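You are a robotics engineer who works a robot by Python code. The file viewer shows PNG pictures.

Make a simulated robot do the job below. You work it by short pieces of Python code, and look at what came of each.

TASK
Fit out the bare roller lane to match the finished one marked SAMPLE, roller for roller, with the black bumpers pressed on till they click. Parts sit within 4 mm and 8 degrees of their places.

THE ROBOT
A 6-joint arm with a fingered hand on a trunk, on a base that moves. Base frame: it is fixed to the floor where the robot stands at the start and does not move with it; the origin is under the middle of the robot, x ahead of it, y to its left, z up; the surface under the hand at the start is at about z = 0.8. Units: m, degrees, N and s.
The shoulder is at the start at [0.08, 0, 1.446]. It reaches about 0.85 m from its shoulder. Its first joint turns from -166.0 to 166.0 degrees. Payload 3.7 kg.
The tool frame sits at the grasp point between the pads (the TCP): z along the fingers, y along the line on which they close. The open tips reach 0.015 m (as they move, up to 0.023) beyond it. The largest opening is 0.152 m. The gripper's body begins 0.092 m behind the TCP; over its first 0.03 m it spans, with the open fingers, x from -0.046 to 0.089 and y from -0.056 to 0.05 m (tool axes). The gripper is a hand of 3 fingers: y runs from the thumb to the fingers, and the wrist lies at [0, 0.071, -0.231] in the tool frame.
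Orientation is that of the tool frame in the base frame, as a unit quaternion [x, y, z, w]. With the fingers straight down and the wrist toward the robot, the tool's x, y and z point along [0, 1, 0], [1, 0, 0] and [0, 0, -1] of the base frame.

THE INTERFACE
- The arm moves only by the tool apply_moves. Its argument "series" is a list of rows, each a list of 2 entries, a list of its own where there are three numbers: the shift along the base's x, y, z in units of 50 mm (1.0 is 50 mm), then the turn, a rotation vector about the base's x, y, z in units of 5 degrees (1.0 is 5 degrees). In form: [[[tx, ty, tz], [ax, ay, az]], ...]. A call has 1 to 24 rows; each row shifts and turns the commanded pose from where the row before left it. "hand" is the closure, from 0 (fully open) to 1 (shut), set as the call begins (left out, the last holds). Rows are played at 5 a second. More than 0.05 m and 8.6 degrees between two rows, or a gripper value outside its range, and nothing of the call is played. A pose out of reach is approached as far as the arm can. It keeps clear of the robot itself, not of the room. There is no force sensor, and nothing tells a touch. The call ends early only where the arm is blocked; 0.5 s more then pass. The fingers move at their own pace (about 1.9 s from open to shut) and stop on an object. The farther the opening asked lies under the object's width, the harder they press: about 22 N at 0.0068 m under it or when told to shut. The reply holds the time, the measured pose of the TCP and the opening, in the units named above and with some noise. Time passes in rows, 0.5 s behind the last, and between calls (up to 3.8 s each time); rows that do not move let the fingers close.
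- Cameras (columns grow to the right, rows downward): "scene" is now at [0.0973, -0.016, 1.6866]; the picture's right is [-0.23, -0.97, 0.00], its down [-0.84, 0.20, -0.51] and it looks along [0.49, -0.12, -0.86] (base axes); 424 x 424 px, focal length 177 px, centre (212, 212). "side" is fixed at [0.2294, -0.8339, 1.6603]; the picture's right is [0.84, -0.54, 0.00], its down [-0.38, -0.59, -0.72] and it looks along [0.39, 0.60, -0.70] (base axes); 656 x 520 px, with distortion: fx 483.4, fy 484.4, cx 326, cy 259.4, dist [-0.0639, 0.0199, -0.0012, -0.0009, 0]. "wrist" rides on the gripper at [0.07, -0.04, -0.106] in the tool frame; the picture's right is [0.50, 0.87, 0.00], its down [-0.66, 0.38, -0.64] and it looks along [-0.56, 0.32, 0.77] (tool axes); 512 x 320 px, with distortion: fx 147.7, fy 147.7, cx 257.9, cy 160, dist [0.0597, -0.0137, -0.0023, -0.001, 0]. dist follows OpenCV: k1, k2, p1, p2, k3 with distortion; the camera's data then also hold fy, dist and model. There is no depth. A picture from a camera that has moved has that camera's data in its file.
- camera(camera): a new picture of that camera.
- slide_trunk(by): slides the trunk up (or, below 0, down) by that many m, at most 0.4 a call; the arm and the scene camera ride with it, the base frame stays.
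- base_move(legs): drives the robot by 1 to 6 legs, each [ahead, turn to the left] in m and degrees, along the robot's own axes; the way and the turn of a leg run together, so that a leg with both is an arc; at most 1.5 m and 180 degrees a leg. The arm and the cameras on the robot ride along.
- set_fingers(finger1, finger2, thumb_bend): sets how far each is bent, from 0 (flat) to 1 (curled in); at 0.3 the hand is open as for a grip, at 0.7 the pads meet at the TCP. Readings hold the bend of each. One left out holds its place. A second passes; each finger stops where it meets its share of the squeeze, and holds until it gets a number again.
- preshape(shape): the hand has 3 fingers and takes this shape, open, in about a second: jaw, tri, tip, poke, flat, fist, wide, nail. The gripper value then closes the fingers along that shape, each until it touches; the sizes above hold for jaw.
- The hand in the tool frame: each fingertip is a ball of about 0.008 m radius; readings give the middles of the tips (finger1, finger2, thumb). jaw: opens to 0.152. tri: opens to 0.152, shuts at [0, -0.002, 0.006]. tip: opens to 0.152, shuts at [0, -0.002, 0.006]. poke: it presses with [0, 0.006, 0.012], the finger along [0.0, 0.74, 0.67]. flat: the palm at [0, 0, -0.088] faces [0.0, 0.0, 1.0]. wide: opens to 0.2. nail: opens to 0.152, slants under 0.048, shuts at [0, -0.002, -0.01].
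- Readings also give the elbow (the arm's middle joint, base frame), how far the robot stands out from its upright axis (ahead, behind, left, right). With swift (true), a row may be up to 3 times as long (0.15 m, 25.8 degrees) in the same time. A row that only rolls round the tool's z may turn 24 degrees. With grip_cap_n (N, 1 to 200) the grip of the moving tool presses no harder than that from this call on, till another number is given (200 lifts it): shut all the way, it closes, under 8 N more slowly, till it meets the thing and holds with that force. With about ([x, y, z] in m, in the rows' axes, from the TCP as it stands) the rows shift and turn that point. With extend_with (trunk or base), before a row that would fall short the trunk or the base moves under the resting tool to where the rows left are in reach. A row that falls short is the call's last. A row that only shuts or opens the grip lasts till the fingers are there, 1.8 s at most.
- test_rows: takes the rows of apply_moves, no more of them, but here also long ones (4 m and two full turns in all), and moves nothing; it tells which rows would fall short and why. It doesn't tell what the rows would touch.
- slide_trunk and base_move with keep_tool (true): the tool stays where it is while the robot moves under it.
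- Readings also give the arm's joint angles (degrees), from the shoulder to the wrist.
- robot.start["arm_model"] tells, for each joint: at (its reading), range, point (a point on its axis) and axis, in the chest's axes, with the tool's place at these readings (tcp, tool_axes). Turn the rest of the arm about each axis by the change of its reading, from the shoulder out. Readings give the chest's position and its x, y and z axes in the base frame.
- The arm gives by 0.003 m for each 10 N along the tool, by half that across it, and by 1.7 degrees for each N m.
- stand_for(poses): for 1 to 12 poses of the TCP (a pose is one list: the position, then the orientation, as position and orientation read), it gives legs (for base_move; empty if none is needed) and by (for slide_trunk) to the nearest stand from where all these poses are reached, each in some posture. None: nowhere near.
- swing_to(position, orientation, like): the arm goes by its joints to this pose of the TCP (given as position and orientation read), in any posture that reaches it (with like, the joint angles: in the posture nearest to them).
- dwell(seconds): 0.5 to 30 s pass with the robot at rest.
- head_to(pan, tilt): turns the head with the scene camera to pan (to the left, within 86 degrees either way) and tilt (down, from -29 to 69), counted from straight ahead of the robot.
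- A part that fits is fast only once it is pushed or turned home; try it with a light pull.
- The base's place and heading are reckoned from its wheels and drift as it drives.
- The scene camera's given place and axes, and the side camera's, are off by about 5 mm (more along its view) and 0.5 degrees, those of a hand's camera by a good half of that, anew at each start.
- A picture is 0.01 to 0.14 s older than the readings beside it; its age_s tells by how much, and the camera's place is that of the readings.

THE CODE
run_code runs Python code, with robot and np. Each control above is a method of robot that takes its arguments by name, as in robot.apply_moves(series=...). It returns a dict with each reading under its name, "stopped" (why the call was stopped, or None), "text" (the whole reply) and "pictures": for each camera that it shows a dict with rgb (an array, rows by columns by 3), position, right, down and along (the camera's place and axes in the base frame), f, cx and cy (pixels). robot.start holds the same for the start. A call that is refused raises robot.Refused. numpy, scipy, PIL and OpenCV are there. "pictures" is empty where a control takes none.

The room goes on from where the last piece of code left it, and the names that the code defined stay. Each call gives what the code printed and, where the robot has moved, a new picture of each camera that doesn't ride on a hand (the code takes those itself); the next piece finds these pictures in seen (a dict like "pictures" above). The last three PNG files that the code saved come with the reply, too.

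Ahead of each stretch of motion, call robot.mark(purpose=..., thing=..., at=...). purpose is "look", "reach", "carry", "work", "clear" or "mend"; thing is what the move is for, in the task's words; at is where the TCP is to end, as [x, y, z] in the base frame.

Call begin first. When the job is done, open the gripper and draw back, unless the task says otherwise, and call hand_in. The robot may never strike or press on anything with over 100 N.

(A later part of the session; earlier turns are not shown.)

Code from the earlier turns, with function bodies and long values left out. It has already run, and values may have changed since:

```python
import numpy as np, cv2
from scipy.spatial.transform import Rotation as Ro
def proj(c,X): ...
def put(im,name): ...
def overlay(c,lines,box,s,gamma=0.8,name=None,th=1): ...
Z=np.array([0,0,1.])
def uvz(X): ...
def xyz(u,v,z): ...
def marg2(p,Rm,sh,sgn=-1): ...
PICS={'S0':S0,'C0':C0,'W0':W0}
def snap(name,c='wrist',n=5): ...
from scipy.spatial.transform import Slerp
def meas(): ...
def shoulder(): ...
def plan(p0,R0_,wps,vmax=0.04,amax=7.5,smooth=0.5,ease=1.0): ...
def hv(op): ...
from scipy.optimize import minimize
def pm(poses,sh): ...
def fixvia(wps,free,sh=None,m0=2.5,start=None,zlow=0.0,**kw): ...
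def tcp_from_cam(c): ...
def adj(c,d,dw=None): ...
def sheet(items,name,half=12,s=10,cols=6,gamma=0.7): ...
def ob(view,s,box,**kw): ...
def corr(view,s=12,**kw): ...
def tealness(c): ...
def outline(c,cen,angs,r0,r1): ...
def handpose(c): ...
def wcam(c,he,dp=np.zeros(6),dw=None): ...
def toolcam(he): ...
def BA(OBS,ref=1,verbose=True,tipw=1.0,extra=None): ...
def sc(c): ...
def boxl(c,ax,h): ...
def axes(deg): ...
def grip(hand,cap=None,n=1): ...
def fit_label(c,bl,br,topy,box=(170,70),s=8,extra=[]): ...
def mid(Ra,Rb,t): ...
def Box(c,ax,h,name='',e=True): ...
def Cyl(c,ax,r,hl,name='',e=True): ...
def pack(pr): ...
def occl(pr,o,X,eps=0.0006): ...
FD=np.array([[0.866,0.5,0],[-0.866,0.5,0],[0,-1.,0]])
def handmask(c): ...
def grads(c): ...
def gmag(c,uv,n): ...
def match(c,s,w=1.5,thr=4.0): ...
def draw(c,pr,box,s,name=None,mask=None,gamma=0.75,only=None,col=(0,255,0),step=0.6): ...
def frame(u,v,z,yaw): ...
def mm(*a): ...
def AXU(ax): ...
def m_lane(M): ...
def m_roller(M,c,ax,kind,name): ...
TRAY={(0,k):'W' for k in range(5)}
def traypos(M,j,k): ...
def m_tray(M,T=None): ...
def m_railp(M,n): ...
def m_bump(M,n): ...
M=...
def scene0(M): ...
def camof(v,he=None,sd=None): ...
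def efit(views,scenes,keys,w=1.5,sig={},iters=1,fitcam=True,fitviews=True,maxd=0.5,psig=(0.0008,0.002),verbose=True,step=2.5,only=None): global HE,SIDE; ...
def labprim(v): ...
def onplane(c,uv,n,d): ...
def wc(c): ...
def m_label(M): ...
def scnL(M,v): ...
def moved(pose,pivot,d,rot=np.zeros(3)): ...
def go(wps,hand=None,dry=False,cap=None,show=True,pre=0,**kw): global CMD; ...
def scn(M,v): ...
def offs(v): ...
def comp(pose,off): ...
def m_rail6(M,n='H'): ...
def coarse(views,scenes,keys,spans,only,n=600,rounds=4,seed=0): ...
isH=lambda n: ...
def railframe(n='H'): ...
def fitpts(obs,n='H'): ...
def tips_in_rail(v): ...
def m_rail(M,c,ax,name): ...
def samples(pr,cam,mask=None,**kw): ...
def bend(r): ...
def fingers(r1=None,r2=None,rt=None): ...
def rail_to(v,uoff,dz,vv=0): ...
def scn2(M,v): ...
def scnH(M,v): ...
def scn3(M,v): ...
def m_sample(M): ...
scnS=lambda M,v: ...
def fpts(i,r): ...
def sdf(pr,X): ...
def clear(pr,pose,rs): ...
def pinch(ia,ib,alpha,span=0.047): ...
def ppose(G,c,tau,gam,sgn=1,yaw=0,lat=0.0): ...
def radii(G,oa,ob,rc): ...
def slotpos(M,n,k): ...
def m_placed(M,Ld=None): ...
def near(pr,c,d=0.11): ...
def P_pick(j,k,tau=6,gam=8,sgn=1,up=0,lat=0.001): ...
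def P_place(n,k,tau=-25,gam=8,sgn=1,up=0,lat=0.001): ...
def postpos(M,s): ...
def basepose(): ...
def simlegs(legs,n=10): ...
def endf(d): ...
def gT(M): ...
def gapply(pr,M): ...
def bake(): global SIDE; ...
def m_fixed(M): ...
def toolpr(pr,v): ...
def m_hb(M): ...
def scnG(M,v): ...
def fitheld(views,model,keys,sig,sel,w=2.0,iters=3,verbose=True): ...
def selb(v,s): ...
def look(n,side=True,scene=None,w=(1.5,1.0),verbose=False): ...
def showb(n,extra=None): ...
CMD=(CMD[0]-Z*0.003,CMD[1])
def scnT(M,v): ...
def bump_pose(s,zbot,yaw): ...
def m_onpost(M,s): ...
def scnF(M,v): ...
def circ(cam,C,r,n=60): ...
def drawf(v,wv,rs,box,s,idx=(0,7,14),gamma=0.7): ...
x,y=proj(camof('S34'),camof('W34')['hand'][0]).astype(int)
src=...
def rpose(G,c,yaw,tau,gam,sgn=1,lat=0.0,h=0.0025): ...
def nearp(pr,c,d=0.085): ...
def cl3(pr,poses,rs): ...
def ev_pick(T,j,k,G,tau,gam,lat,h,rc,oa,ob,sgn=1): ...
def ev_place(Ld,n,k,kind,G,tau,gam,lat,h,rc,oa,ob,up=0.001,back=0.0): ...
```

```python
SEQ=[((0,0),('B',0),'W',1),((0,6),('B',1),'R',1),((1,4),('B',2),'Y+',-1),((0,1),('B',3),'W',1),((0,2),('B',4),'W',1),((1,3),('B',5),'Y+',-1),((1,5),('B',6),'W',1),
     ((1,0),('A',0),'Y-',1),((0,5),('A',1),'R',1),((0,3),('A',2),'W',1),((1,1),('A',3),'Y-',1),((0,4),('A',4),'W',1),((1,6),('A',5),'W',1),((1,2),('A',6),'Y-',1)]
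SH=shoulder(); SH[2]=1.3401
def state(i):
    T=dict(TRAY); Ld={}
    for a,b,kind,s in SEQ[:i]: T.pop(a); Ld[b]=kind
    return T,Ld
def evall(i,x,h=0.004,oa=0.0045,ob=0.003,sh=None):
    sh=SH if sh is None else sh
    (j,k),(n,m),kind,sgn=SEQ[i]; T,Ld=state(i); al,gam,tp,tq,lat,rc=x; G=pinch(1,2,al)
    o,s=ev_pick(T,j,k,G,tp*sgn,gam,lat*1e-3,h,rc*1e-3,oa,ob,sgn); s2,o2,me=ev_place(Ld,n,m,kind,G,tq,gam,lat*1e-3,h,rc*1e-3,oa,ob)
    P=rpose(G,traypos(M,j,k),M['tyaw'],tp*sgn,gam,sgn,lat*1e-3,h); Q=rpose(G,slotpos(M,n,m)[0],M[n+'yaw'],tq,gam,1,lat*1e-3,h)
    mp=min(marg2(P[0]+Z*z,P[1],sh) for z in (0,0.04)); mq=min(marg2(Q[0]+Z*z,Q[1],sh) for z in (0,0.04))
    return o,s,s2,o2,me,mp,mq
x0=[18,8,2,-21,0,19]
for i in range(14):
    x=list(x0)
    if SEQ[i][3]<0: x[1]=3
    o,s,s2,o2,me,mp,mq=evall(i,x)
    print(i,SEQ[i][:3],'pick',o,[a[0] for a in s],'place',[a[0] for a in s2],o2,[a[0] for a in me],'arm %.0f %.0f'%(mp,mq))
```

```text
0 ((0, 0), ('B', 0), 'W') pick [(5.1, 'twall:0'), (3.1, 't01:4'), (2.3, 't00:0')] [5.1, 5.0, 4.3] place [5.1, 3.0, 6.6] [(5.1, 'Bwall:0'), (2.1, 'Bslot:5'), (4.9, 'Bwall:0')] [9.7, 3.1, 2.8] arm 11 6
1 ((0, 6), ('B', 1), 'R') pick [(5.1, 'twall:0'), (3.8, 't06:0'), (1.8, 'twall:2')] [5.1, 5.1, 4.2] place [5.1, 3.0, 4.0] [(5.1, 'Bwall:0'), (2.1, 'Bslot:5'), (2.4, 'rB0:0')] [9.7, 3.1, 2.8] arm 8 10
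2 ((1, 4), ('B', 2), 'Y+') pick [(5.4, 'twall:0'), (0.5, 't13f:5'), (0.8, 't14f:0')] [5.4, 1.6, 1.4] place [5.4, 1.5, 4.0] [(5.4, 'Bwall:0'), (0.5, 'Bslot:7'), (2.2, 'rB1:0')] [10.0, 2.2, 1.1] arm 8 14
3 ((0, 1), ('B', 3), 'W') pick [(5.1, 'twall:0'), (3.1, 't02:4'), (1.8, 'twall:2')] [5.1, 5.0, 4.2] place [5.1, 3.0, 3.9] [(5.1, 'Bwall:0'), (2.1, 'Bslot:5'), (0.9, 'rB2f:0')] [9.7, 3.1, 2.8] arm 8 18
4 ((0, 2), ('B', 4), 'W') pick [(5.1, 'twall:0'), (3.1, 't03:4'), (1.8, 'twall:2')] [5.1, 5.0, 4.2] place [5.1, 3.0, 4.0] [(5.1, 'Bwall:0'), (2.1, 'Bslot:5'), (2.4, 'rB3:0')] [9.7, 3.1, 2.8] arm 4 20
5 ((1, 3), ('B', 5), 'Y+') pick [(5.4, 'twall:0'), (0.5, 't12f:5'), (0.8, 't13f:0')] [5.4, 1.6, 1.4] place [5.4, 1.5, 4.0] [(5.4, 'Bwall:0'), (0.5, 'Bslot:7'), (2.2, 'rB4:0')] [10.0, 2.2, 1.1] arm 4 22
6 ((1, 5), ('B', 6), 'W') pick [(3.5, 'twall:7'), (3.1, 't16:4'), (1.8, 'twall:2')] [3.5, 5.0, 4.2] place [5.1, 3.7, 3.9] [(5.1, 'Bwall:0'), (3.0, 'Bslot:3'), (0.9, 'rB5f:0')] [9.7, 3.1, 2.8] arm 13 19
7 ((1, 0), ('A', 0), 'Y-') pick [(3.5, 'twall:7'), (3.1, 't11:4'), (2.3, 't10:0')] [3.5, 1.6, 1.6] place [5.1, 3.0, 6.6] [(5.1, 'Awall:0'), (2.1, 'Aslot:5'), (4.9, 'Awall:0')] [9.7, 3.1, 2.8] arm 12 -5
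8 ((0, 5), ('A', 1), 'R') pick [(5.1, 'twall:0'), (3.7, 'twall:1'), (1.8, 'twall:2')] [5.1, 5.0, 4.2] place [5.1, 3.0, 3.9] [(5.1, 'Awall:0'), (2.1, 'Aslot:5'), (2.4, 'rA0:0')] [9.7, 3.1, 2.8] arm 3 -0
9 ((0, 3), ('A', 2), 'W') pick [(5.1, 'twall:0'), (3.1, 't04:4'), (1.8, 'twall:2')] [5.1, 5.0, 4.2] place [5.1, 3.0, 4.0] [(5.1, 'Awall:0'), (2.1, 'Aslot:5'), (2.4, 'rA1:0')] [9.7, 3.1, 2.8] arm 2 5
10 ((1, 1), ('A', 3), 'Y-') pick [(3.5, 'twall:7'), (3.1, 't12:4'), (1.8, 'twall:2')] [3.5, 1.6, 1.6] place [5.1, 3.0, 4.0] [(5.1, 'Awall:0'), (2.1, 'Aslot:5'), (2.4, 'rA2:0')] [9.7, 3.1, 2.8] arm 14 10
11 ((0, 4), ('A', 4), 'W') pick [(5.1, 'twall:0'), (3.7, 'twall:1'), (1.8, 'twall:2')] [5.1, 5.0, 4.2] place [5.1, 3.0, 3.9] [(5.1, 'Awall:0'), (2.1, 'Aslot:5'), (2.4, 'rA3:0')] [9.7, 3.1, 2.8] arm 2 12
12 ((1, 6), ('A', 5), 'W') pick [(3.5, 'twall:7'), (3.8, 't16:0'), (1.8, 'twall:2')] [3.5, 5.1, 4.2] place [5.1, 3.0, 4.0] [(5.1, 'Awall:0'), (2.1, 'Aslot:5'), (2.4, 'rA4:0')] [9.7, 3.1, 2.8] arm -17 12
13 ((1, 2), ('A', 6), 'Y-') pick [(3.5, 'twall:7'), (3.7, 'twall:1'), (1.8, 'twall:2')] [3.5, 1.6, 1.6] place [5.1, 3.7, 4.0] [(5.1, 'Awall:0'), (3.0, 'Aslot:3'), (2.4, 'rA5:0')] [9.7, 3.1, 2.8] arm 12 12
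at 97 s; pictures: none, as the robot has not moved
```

```python
import time
def clear(pr,pose,rs):
    res=[]
    for i,r in enumerate(rs):
        C,Rr=fpts(i,r); d,w=sdf(pr,pose[0]+C@pose[1].T); d=d-Rr; j=d.argmin(); res.append((round(float(d[j]*1e3),3),pr[w[j]][4],int(j)))
    return res
def opt(i,xs,sh=None,m0=2.5):
    xn=np.array(x0,float); sc=np.array([4,4,4,4,0.7,3.])
    def f(x):
        o,s,s2,o2,me,mp,mq=evall(i,x,sh=sh); c=np.array([a[0] for a in o+s+s2+o2+me])
        return (np.maximum(0,2.3-c)**2).sum()+0.5*(max(0,m0-mp)**2+max(0,m0-mq)**2)+0.1*(((x-xn)/sc)**2).sum()
    s=minimize(f,xs,method='Nelder-Mead',options=dict(maxfev=130,initial_simplex=np.vstack([xs,xs+np.diag(sc*0.7)])))
    return s.x
def rep(i,x,sh=None):
    o,s,s2,o2,me,mp,mq=evall(i,x,sh=sh); r1=lambda L:[round(a[0],1) for a in L]
    print(i,SEQ[i][:3],np.round(x,1),'pick',r1(o),r1(s),'place',r1(s2),r1(o2),r1(me),'arm %.1f %.1f'%(mp,mq))
X={i:np.array(x0,float) for i in range(14)}
t=time.time()
for i in (2,7,8,12):
    X[i]=opt(i,np.array(x0,float)); rep(i,X[i]); print(time.time()-t)
```

```text
2 ((1, 4), ('B', 2), 'Y+') [ 17.7   3.3   3.2 -20.9   1.5  19.1] pick [6.9, 2.2, 1.9] [6.9, 3.0, 2.8] place [6.9, 3.2, 4.0] [6.9, 2.2, 2.2] [11.4, 3.1, 2.2] arm 5.4 13.1
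6.722269296646118
7 ((1, 0), ('A', 0), 'Y-') [ 24.1  12.9   0.7 -18.8  -0.3  14.9] pick [2.2, 2.4, 2.3] [2.2, 1.8, 1.8] place [2.4, 2.5, 6.0] [2.4, 1.4, 4.7] [2.4, 3.4, 2.8] arm 11.8 2.0
13.879329204559326
8 ((0, 5), ('A', 1), 'R') [ 20.2  10.1   1.8 -21.5   0.3  18.8] pick [6.0, 3.8, 2.3] [6.0, 5.2, 4.9] place [6.0, 3.3, 3.8] [6.0, 2.2, 2.7] [8.4, 3.1, 2.8] arm 2.5 2.5
20.817635536193848
12 ((1, 6), ('A', 5), 'W') [ 17.8   9.7   5.3 -21.4   0.5  18.1] pick [2.3, 3.8, 2.2] [2.3, 5.0, 4.6] place [4.6, 4.0, 4.2] [4.6, 3.1, 2.7] [9.2, 3.1, 2.8] arm 2.6 11.8
27.396650791168213
at 97 s; pictures: none, as the robot has not moved
```

```python
X[5]=X[2].copy()
for i in (3,6): X[i]=np.array([18,8.5,2,-23,0.3,19.])
for i in (9,11): X[i]=np.array([18,9,2,-21,0.3,18.5])
src='''
H_=0.004; OA=0.0045; OB=0.003
def cfg(i):
    al,gam,tp,tq,lat,rc=X[i]; return pinch(1,2,al),gam,tp,tq,lat*1e-3,rc*1e-3
def pickpose(i,c=None,up=0.0):
    (j,k),_,kind,sgn=SEQ[i]; G,gam,tp,tq,lat,rc=cfg(i)
    p,R_=rpose(G,traypos(M,j,k) if c is None else c,M['tyaw'],tp*sgn,gam,sgn,lat,H_); return p+Z*up,R_
def placepose(i,up=0.0):
    _,(n,m),kind,sgn=SEQ[i]; G,gam,tp,tq,lat,rc=cfg(i)
    p,R_=rpose(G,slotpos(M,n,m)[0],M[n+'yaw'],tq,gam,1,lat,H_); return p+Z*up,R_
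def ropen(i): G,gam,tp,tq,lat,rc=cfg(i); return radii(G,OA,OB,rc)
def world(i):
    T,Ld=state(i); return m_tray(M,T)+m_fixed(M)+m_onpost(M,1)+m_onpost(M,-1)+m_placed(M,Ld)
def slerp(A,B,t): return Slerp([0,1],Ro.from_matrix([A,B]))(t).as_matrix()
def pathinfo(wps,pr,rs,held=None,**kw):
    ps=plan(CMD[0],CMD[1],wps,**kw); m=pm(ps,shoulder()); c=[]
    for P in ps:
        pp=nearp(pr,P[0],0.10); d=min([a[0] for a in clear(pp,P,rs)]) if pp else 99
        if held is not None and pp: d=min(d,sdf(pp,P[0]+held@P[1].T)[0].min()*1e3)
        c.append(min(d,99))
    print('   arm',m.round(0).astype(int).tolist()); print('   clear',np.round(c).astype(int).tolist()); return ps,m,np.array(c)
'''
open('lib12.py','a').write(src); exec(src)
for i in range(14): rep(i,X[i])
OFF0=(xyz(0.0015,0.0005,0.0015),np.eye(3))
Hv=comp(pickpose(0,up=0.022),OFF0)
wps=[(CMD[0]+Z*0.035,CMD[1],0.7),(xyz(0.55,-0.42,0.955),slerp(CMD[1],Hv[1],0.3)),(xyz(0.49,-0.06,0.925),Hv[1]),(Hv[0]+Z*0.022,Hv[1],0.8),Hv+(0.35,)]
pathinfo(wps,world(0),[0.03]*3,vmax=0.047,smooth=0.4);
```

```text
0 ((0, 0), ('B', 0), 'W') [ 18.   8.   2. -21.   0.  19.] pick [5.1, 3.1, 2.3] [5.1, 5.0, 4.3] place [5.1, 3.0, 6.6] [5.1, 2.1, 4.9] [9.7, 3.1, 2.8] arm 11.1 6.1
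1 ((0, 6), ('B', 1), 'R') [ 18.   8.   2. -21.   0.  19.] pick [5.1, 3.8, 1.8] [5.1, 5.1, 4.2] place [5.1, 3.0, 4.0] [5.1, 2.1, 2.4] [9.7, 3.1, 2.8] arm 8.0 9.8
2 ((1, 4), ('B', 2), 'Y+') [ 17.7   3.3   3.2 -20.9   1.5  19.1] pick [6.9, 2.2, 1.9] [6.9, 3.0, 2.8] place [6.9, 3.2, 4.0] [6.9, 2.2, 2.2] [11.4, 3.1, 2.2] arm 5.4 13.1
3 ((0, 1), ('B', 3), 'W') [ 18.    8.5   2.  -23.    0.3  19. ] pick [5.4, 3.1, 2.1] [5.4, 5.2, 4.6] place [5.4, 3.4, 4.6] [5.4, 2.2, 1.7] [9.9, 2.9, 2.8] arm 8.3 18.7
4 ((0, 2), ('B', 4), 'W') [ 18.   8.   2. -21.   0.  19.] pick [5.1, 3.1, 1.8] [5.1, 5.0, 4.2] place [5.1, 3.0, 4.0] [5.1, 2.1, 2.4] [9.7, 3.1, 2.8] arm 4.0 19.9
5 ((1, 3), ('B', 5), 'Y+') [ 17.7   3.3   3.2 -20.9   1.5  19.1] pick [6.9, 2.2, 1.9] [6.9, 3.0, 2.8] place [6.9, 3.2, 4.0] [6.9, 2.2, 2.2] [11.4, 3.1, 2.2] arm 3.9 21.5
6 ((1, 5), ('B', 6), 'W') [ 18.    8.5   2.  -23.    0.3  19. ] pick [2.9, 3.1, 2.1] [2.9, 5.2, 4.6] place [5.4, 4.1, 4.6] [5.4, 3.3, 1.7] [9.9, 2.9, 2.8] arm 13.1 18.7
7 ((1, 0), ('A', 0), 'Y-') [ 24.1  12.9   0.7 -18.8  -0.3  14.9] pick [2.2, 2.4, 2.3] [2.2, 1.8, 1.8] place [2.4, 2.5, 6.0] [2.4, 1.4, 4.7] [2.4, 3.4, 2.8] arm 11.8 2.0
8 ((0, 5), ('A', 1), 'R') [ 20.2  10.1   1.8 -21.5   0.3  18.8] pick [6.0, 3.8, 2.3] [6.0, 5.2, 4.9] place [6.0, 3.3, 3.8] [6.0, 2.2, 2.7] [8.4, 3.1, 2.8] arm 2.5 2.5
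9 ((0, 3), ('A', 2), 'W') [ 18.    9.    2.  -21.    0.3  18.5] pick [4.9, 3.1, 2.2] [4.9, 5.2, 4.6] place [4.9, 3.5, 4.0] [4.9, 2.7, 2.5] [9.4, 3.1, 2.8] arm 2.3 4.6
10 ((1, 1), ('A', 3), 'Y-') [ 18.   8.   2. -21.   0.  19.] pick [3.5, 3.1, 1.8] [3.5, 1.6, 1.6] place [5.1, 3.0, 4.0] [5.1, 2.1, 2.4] [9.7, 3.1, 2.8] arm 13.7 10.1
11 ((0, 4), ('A', 4), 'W') [ 18.    9.    2.  -21.    0.3  18.5] pick [4.9, 3.8, 2.2] [4.9, 5.2, 4.6] place [4.9, 3.5, 3.7] [4.9, 2.7, 2.5] [9.4, 3.1, 2.8] arm 1.9 12.3
12 ((1, 6), ('A', 5), 'W') [ 17.8   9.7   5.3 -21.4   0.5  18.1] pick [2.3, 3.8, 2.2] [2.3, 5.0, 4.6] place [4.6, 4.0, 4.2] [4.6, 3.1, 2.7] [9.2, 3.1, 2.8] arm 2.6 11.8
13 ((1, 2), ('A', 6), 'Y-') [ 18.   8.   2. -21.   0.  19.] pick [3.5, 3.7, 1.8] [3.5, 1.6, 1.6] place [5.1, 3.7, 4.0] [5.1, 3.0, 2.4] [9.7, 3.1, 2.8] arm 11.9 12.0
   arm [18, 17, 14, 13, 14, 16, 17, 14, 13, 12, 11, 11, 11, 11, 11, 11]
   clear [6, 19, 31, 57, 53, 50, 47, 45, 44, 44, 51, 70, 43, 25, 12, 5]
at 97 s; pictures: none, as the robot has not moved
```

```python
robot.mark(purpose='clear',thing='black bumper',at=(CMD[0]+Z*0.035).tolist())
grip(hv(0.044)); print('free err',uvz(meas()[0]-CMD[0])*1e3)
robot.mark(purpose='reach',thing='white roller',at=pickpose(0)[0].tolist())
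go(wps,vmax=0.047,smooth=0.4,cap=10)
print(np.array(ropen(0))*1e3); fingers(*ropen(0))
snap('W40'); snap('S40','side',5)
put(cv2.resize(W40['rgb'].astype(np.uint8),None,fx=2.5,fy=2.5,interpolation=cv2.INTER_CUBIC),'c.png')
x,y=proj(camof('S40'),CMD[0]).astype(int); put(overlay(S40,[],(x-50,y-50,x+50,y+40),10,0.7),'b.png')
```

```text
stopped None | t 98.2 pos [ 0.4886 -0.5854  0.908 ] uvz [ 0.5653 -0.5117  0.908 ] open 0.0438 bend [0.59, 0.58, 0.58]
  q [16.1, 44.9, 0.0, 55.9, -18.1, -65.0, -151.5] chest [0.1038, -0.0374, 1.3409] base [0.1024, -0.0364, -37.6] tips [[0.0249, 0.0154, 0.0064], [-0.0257, 0.0143, 0.0052], [0.0001, -0.0296, 0.006]]
free err [2.4834 0.9578 0.7979]
   rows 16 q4 min 59 q6 min -101 max -68 q7 -159..-111 maxstep 14 elbow z 1.00
stopped None | t 101.8 pos [ 0.4581 -0.0526  0.8623] uvz [0.461  0.0117 0.8623] open 0.0445 bend [0.59, 0.58, 0.58]
  q [-60.3, -7.3, 0.0, 124.4, -42.2, -97.4, -111.2] chest [0.1038, -0.0374, 1.3409] base [0.1024, -0.0364, -37.6] tips [[0.0262, 0.015, 0.0062], [-0.0257, 0.0143, 0.0052], [0.0001, -0.0296, 0.006]]
   err mm [ 0.7 -0.3  0.9] deg [-0.3  -0.08 -0.05]
[19.    41.047 20.808]
stopped None | t 103.0 pos [ 0.4581 -0.0527  0.8623] uvz [0.461  0.0116 0.8623] open 0.0214 bend [0.64, 0.52, 0.63]
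  q [-60.3, -7.3, 0.0, 124.4, -42.2, -97.3, -111.2] chest [0.1038, -0.0373, 1.3409] base [0.1024, -0.0364, -37.6] tips [[0.0187, 0.0101, 0.0063], [-0.0354, 0.0213, 0.0062], [-0.0008, -0.0222, 0.006]]
W40 cam in tool [ 0.0708 -0.0416 -0.1069] [-36.3506 -20.8271  57.3915]
at 103 s; pictures: scene, side, c.png, b.png
```

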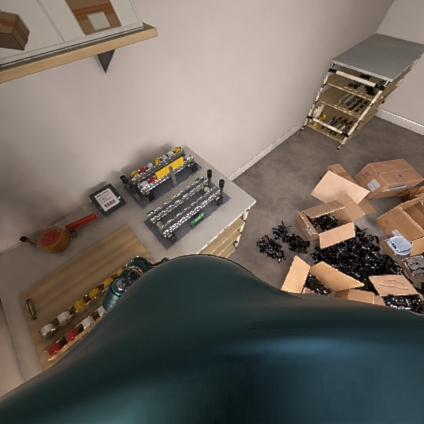

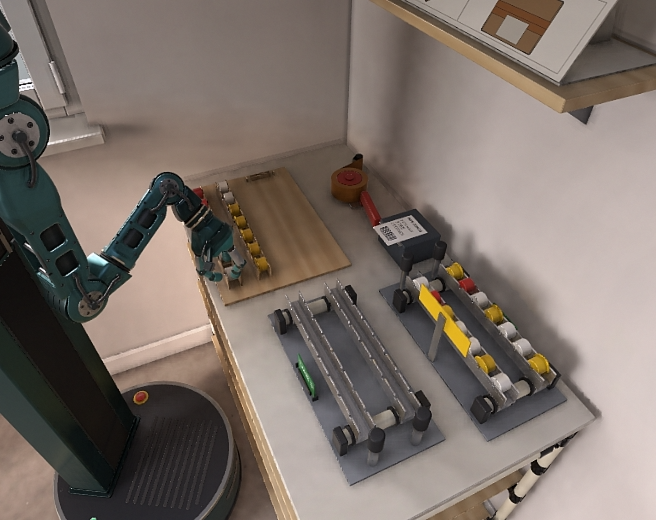

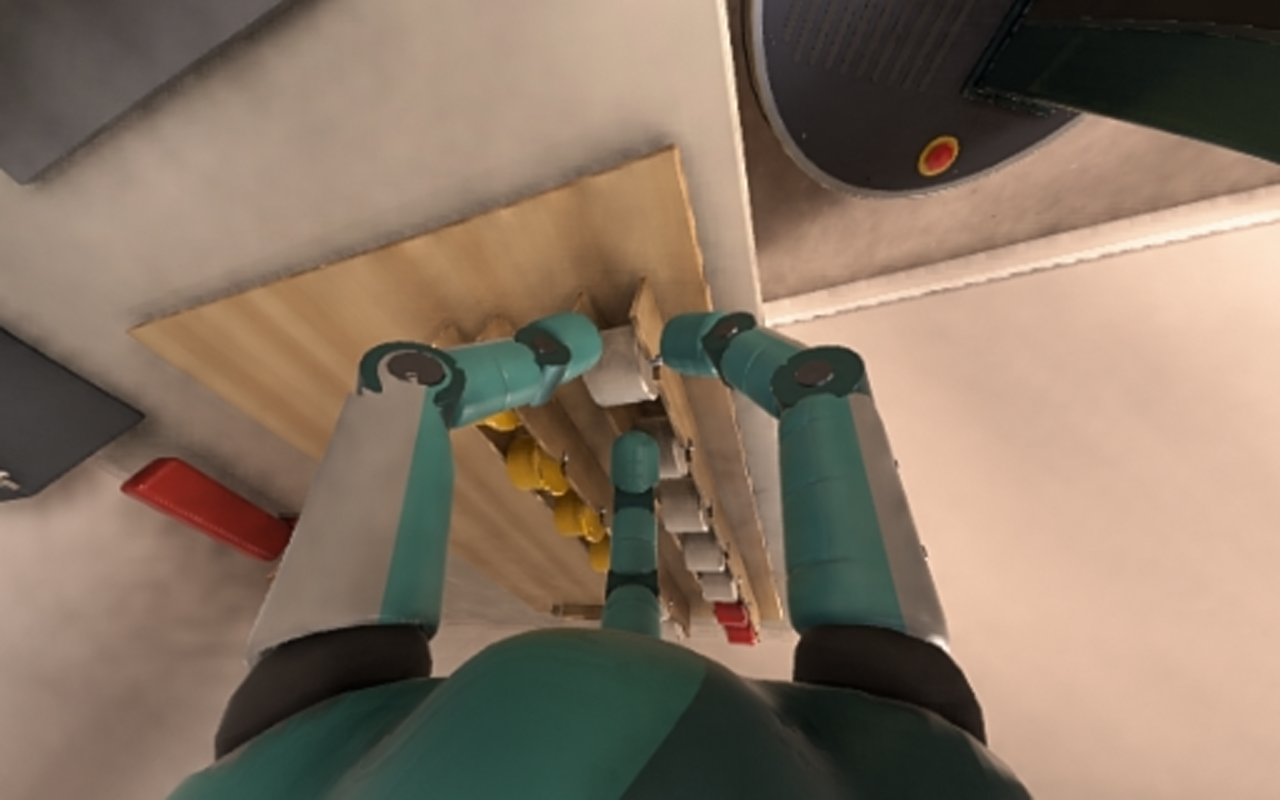

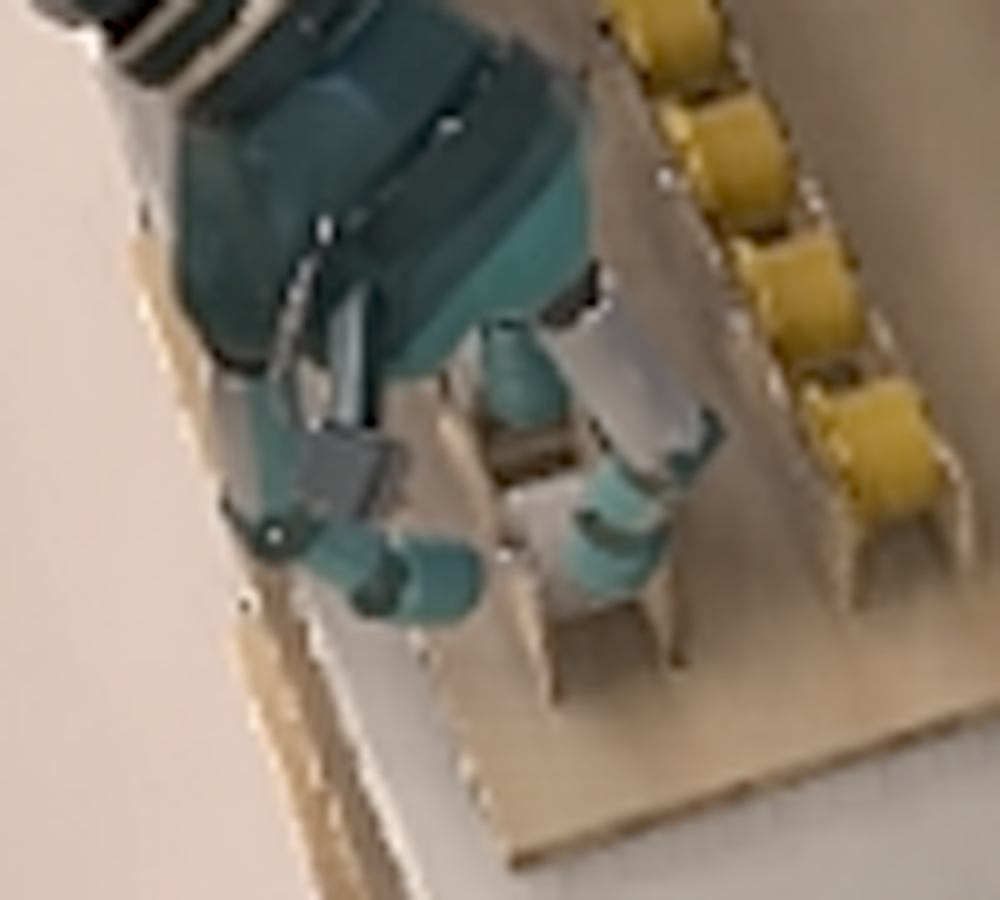

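```python
T,Ld=state(0)
def scnT(M,v): return m_tray(M,T)
efit(['W40'],scnT,[],w=1.5,fitcam=False,iters=2,psig=(0.0015,0.003)); efit(['W40'],scnT,[],w=1.0,fitcam=False,iters=2,psig=(0.0015,0.003))
off=offs('W40')
a=draw(camof('W40'),scnT(M,0),(195,100,325,260),7,None,handmask(W40))
b=drawf('W40','W40',ropen(0),(195,100,325,260),7,idx=(0,))
put(np.hstack([a,b]),'c.png')
x,y=proj(camof('S40'),CMD[0]).astype(int)
put(np.hstack([draw(camof('S40'),scnT(M,0),(x-35,y-30,x+45,y+35),10),drawf('S40','W40',ropen(0),(x-35,y-30,x+45,y+35),10)]),'b.png')
```

```text
W40 836 med 0.34 [-1.  -1.4  1.7] [-0.03  0.03  0.04]

  W40 790 med 0.26 [-1.  -1.4  1.6] [-0.01  0.01  0.04]
   true-cmd [-0.2 -2.6  3. ] [-0.23 -0.12  0.05]
at 103 s; pictures: c.png, b.png
```

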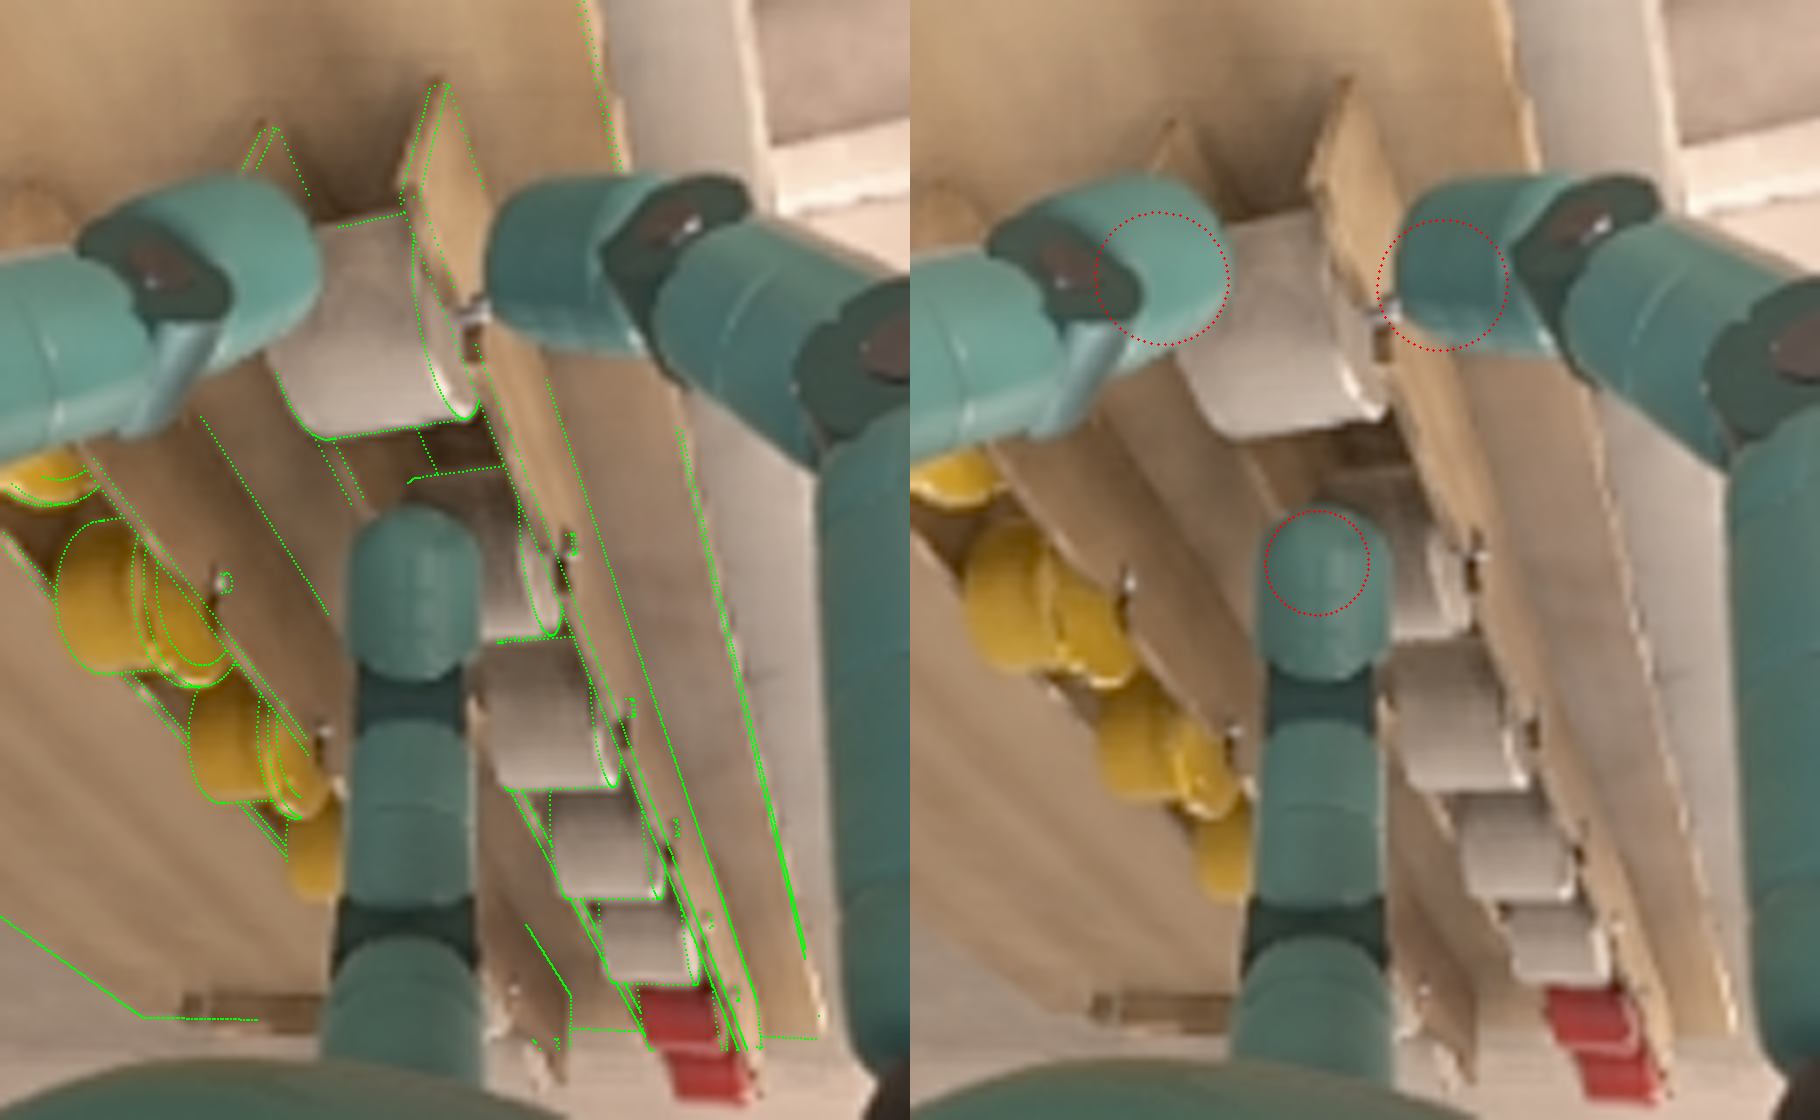

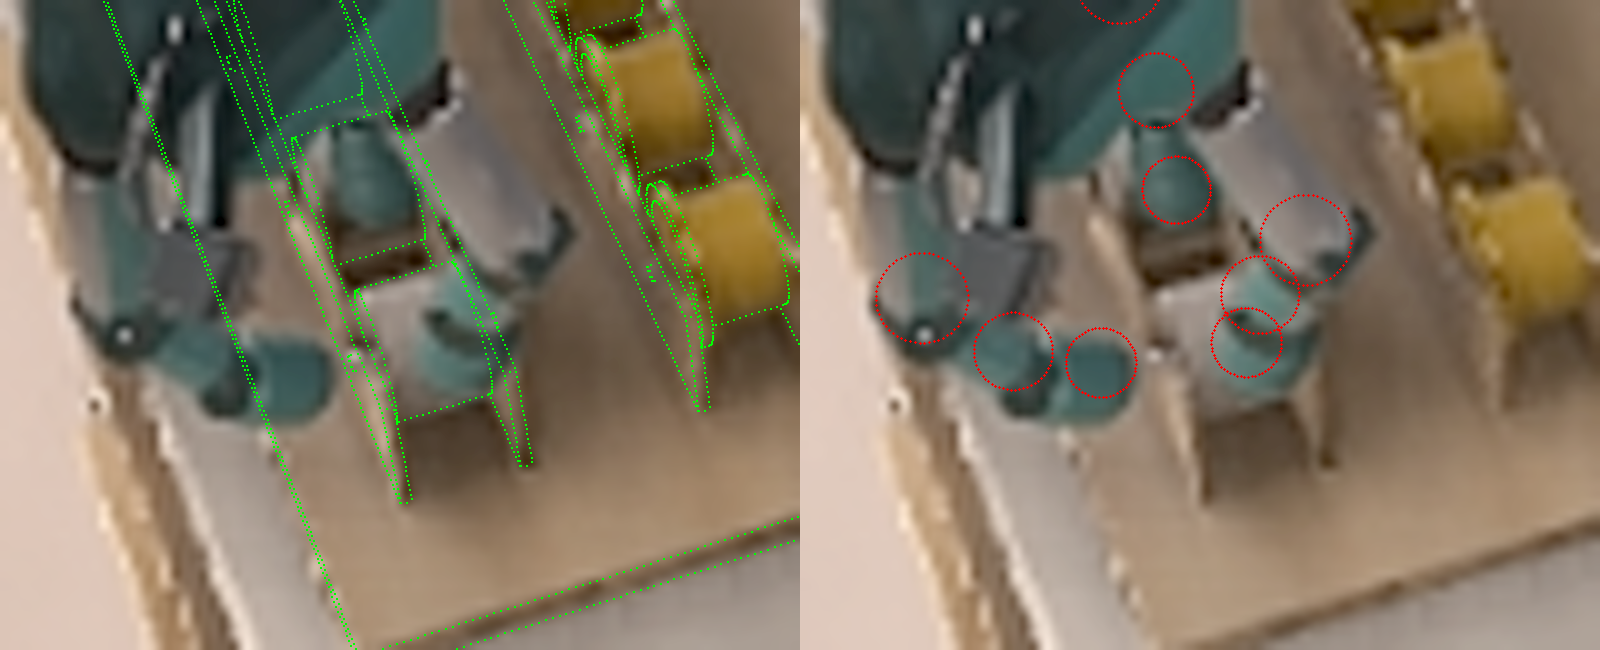

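```python
X[0][4]=1.0
P=comp(pickpose(0),off)
go([(P[0]+Z*0.014,P[1]),P],vmax=0.012,smooth=0.3)
def lookT(n,i,side=True,Tm=None):
    v='W%d'%n; snap(v); Tm=state(i)[0] if Tm is None else Tm
    if side: snap('S%d'%n,'side',5)
    sc=lambda M,v:m_tray(M,Tm)
    efit([v],sc,[],w=1.5,fitcam=False,iters=2,psig=(0.0015,0.003),verbose=False); efit([v],sc,[],w=1.0,fitcam=False,iters=2,psig=(0.0015,0.003))
    o=offs(v); hp,hR=camof(v)['hand']; P=pickpose(i); print('   true-wanted',(uvz(hp-P[0])*1e3).round(1),uvz(Ro.from_matrix(hR@P[1].T).as_rotvec(degrees=True)).round(2))
    return o
def show2(n,pr,rs=None,name='c.png',box=(205,105,315,215),s=8):
    v='W%d'%n; a=draw(camof(v),pr,box,s,None,handmask(PICS[v]) if rs is None else None); b=overlay(PICS[v],[],box,s,0.75) if rs is None else drawf(v,v,rs,box,s,idx=(0,))
    put(np.hstack([a,b]),name)
def shows(n,name='b.png',pr=None):
    c=camof('S%d'%n); x,y=proj(c,CMD[0]).astype(int); box=(x-32,y-28,x+38,y+32)
    put(np.hstack([overlay(c,[],box,11,0.7)]+([draw(c,pr,box,11)] if pr else [])),name)
o2=lookT(41,0); show2(41,scnT(M,0)); shows(41)
```

```text
rows 3 q4 min 120 q6 min -97 max -94 q7 -110..-107 maxstep 2 elbow z 1.00
stopped None | t 104.1 pos [ 0.4595 -0.0511  0.8386] uvz [0.4621 0.0133 0.8386] open 0.021 bend [0.64, 0.53, 0.63]
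  q [-60.3, -8.1, 0.0, 119.9, -41.4, -93.7, -107.5] chest [0.1036, -0.0378, 1.3409] base [0.1024, -0.0364, -37.6] tips [[0.0176, 0.0101, 0.0062], [-0.0352, 0.0198, 0.006], [-0.0008, -0.0222, 0.006]]
   err mm [ 1.1 -1.7  0.7] deg [ 0.11  0.08 -0.05]
W41 cam in tool [ 0.0695 -0.0402 -0.1068] [-36.1805 -20.908   57.297 ]

  W41 709 med 0.32 [-1.8 -1.4  1.4] [-0.02  0.02  0.09]
   true-cmd [-0.6 -3.1  2.5] [0.03 0.07 0.12]
   true-wanted [-0.3 -0.5 -0.5] [0.26 0.2  0.06]
at 104 s; pictures: scene, side, c.png, b.png
```

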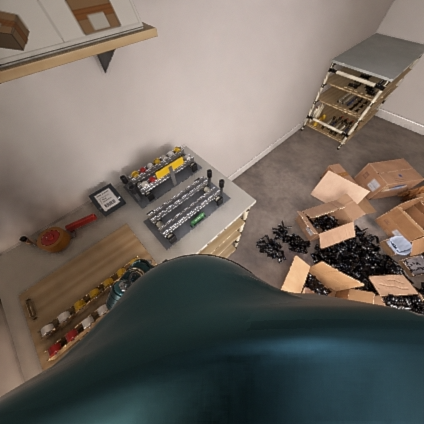

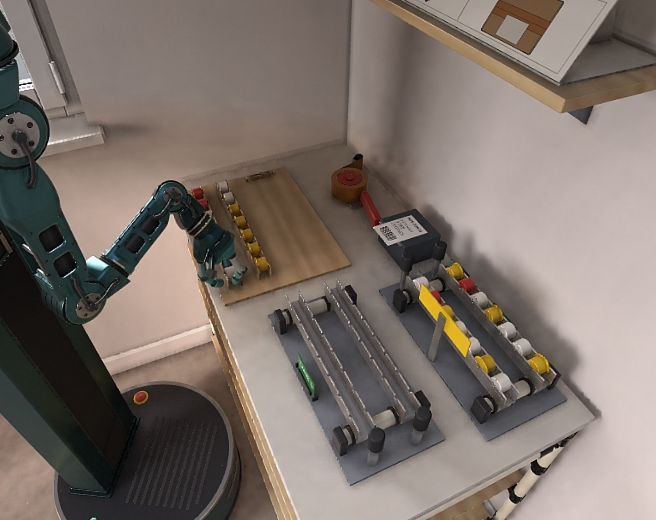

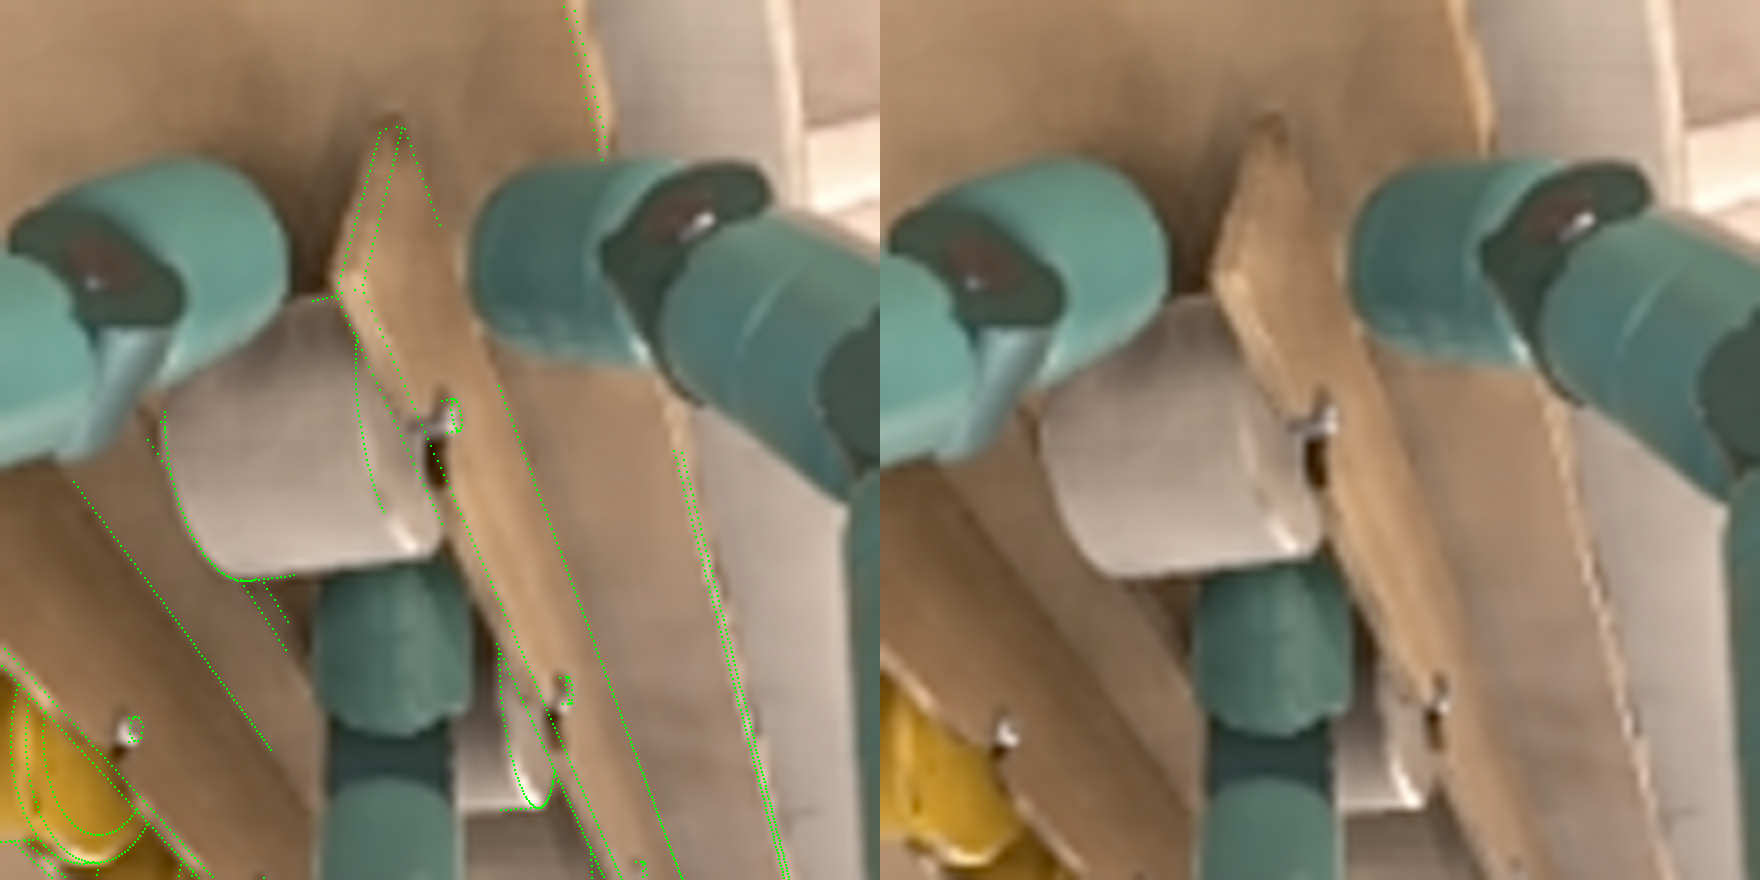

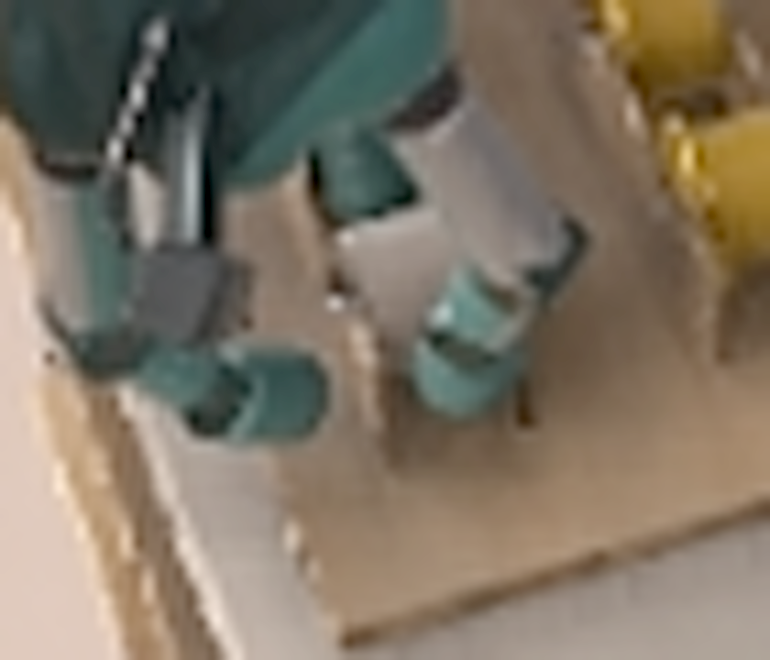

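```python
def rshut(i):
    G=cfg(i)[0]; return None,G['ra']-0.005,G['rb']-0.0023
print(rshut(0)); fingers(*rshut(0))
o2=lookT(42,0); show2(42,scnT(M,0)); shows(42)
```

```text
(None, np.float64(0.03131540242363319), np.float64(0.014471130179702689))
stopped None | t 105.4 pos [ 0.4604 -0.0506  0.8382] uvz [0.463  0.014  0.8382] open 0.0155 bend [0.64, 0.54, 0.65]
  q [-60.4, -8.1, 0.0, 119.8, -41.5, -93.7, -107.5] chest [0.1038, -0.0377, 1.3409] base [0.1024, -0.0364, -37.6] tips [[0.0176, 0.0101, 0.0062], [-0.0317, 0.0189, 0.0069], [-0.0003, -0.0148, 0.0055]]
W42 cam in tool [ 0.0702 -0.0389 -0.1072] [-36.3977 -20.9367  57.3237]

  W42 635 med 0.40 [ 0.6 -1.   0.2] [ 0.   -0.03  0.26]
   true-cmd [ 1.9 -1.5  1.2] [-0.04  0.2   0.5 ]
   true-wanted [ 2.2  1.  -1.8] [0.19 0.33 0.44]
at 106 s; pictures: scene, side, c.png, b.png
```

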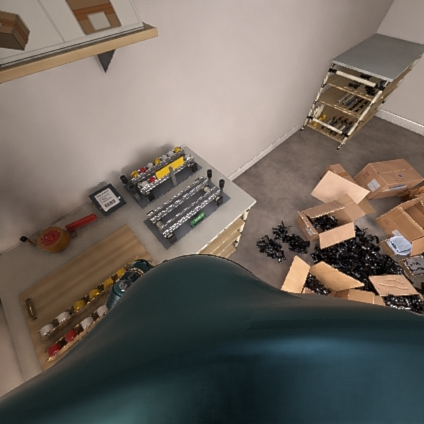

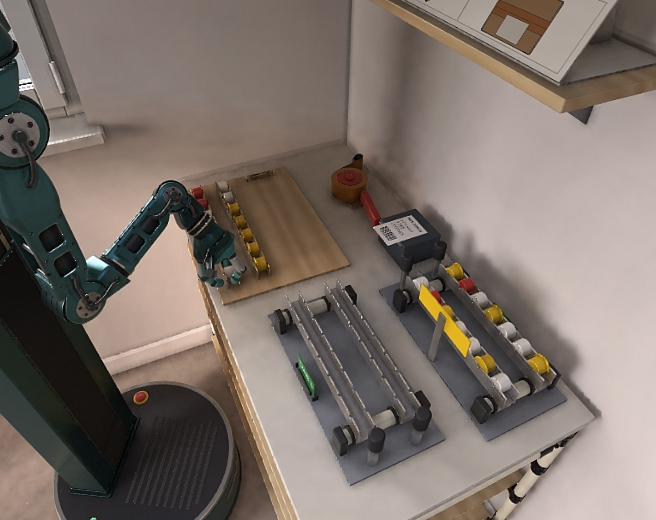

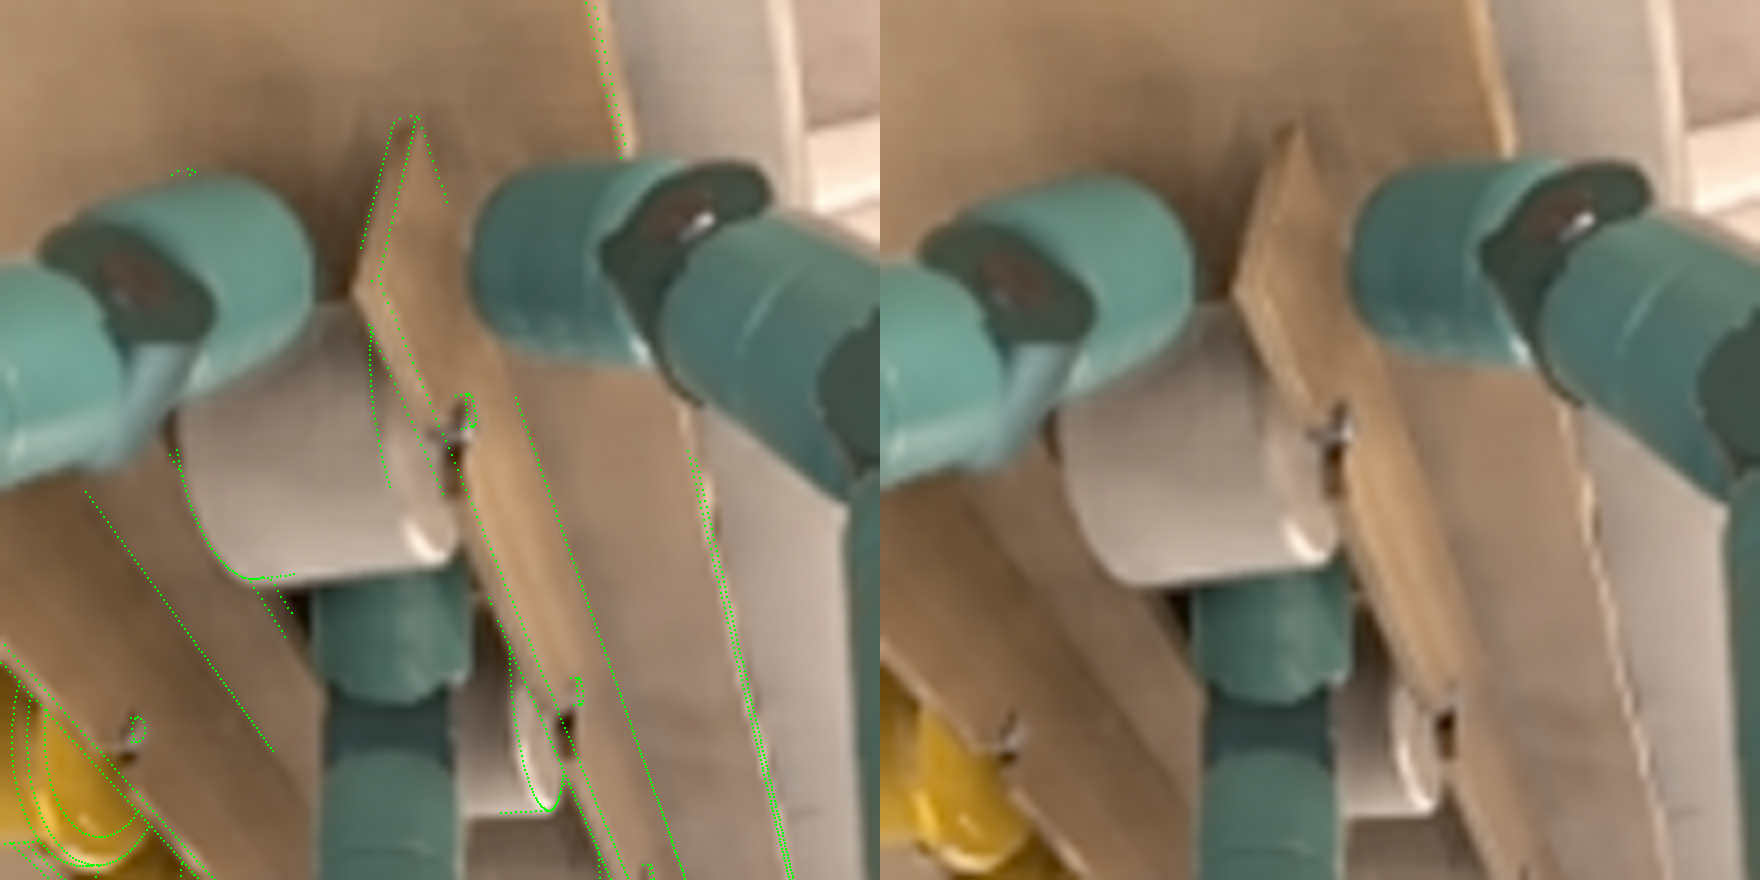

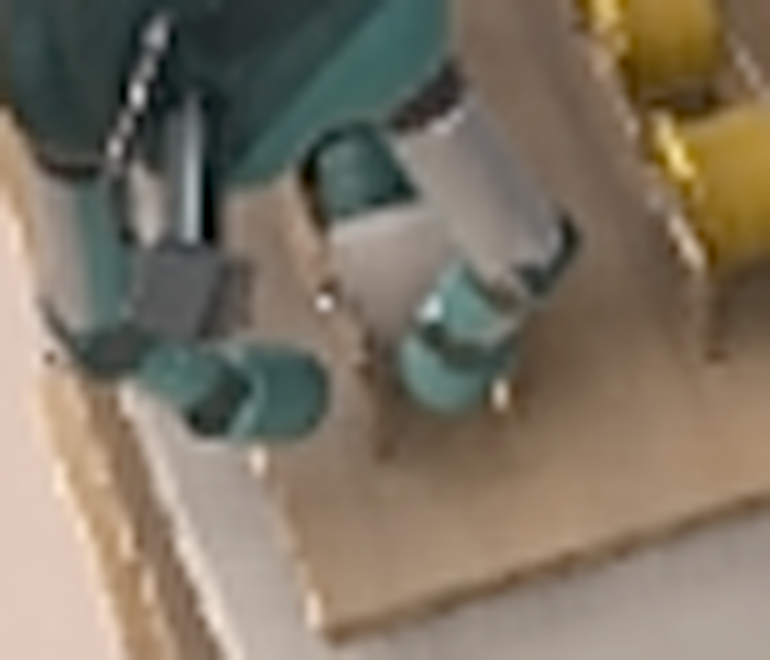

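```python
def scnT(M,v): return m_tray(M,T)
def traymask(sv,wv):
    "mask the arm in a side picture"
    c=camof(sv); m=np.zeros(c['rgb'].shape[:2],np.uint8); im=c['rgb'].astype(float)
    m[(im[...,1]>im[...,0]+2)|(im.sum(-1)<90)]=1
    return cv2.dilate(m,np.ones((3,3),np.uint8))>0
Msave=dict(M)
for v in ('S34','S40','S41','S42'):
    M.update({k:Msave[k] for k in ('tu','tv','tyaw')})
    efit([v],scnT,['tu','tv','tyaw'],w=1.5,fitcam=False,iters=2,verbose=False); efit([v],scnT,['tu','tv','tyaw'],w=1.0,fitcam=False,iters=2); print('   roller00',(uvz(traypos(M,0,0))*1e3).round(1))
M.update({k:Msave[k] for k in ('tu','tv','tyaw')})
W42['dp']=W41['dp'].copy()
d=(S42['rgb'].astype(float)-S41['rgb'].astype(float)); put(cv2.resize(np.clip(128+3*d,0,255).astype(np.uint8)[150:320,160:370],None,fx=5,fy=5,interpolation=cv2.INTER_CUBIC),'a.png')
d=(W42['rgb'].astype(float)-W41['rgb'].astype(float)); put(cv2.resize(np.clip(128+3*d,0,255).astype(np.uint8),None,fx=2.5,fy=2.5,interpolation=cv2.INTER_CUBIC),'c.png')
```

```text
tu=476.5(0.3) tv=197.0(0.4) tyaw=-0.89
  S34 820 med 0.31 [0. 0. 0.] [0. 0. 0.]
   roller00 [473.8  23.3 832.9]
tu=476.4(0.2) tv=197.0(0.4) tyaw=-0.85
  S40 761 med 0.25 [0. 0. 0.] [0. 0. 0.]
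   roller00 [473.8  23.3 832.9]
tu=476.5(0.2) tv=197.0(0.4) tyaw=-0.90
  S41 785 med 0.25 [0. 0. 0.] [0. 0. 0.]
   roller00 [473.7  23.3 832.9]
tu=475.9(0.2) tv=199.5(0.4) tyaw=-1.24
  S42 785 med 0.26 [0. 0. 0.] [0. 0. 0.]
   roller00 [472.1  25.9 832.9]
at 106 s; pictures: a.png, c.png
```

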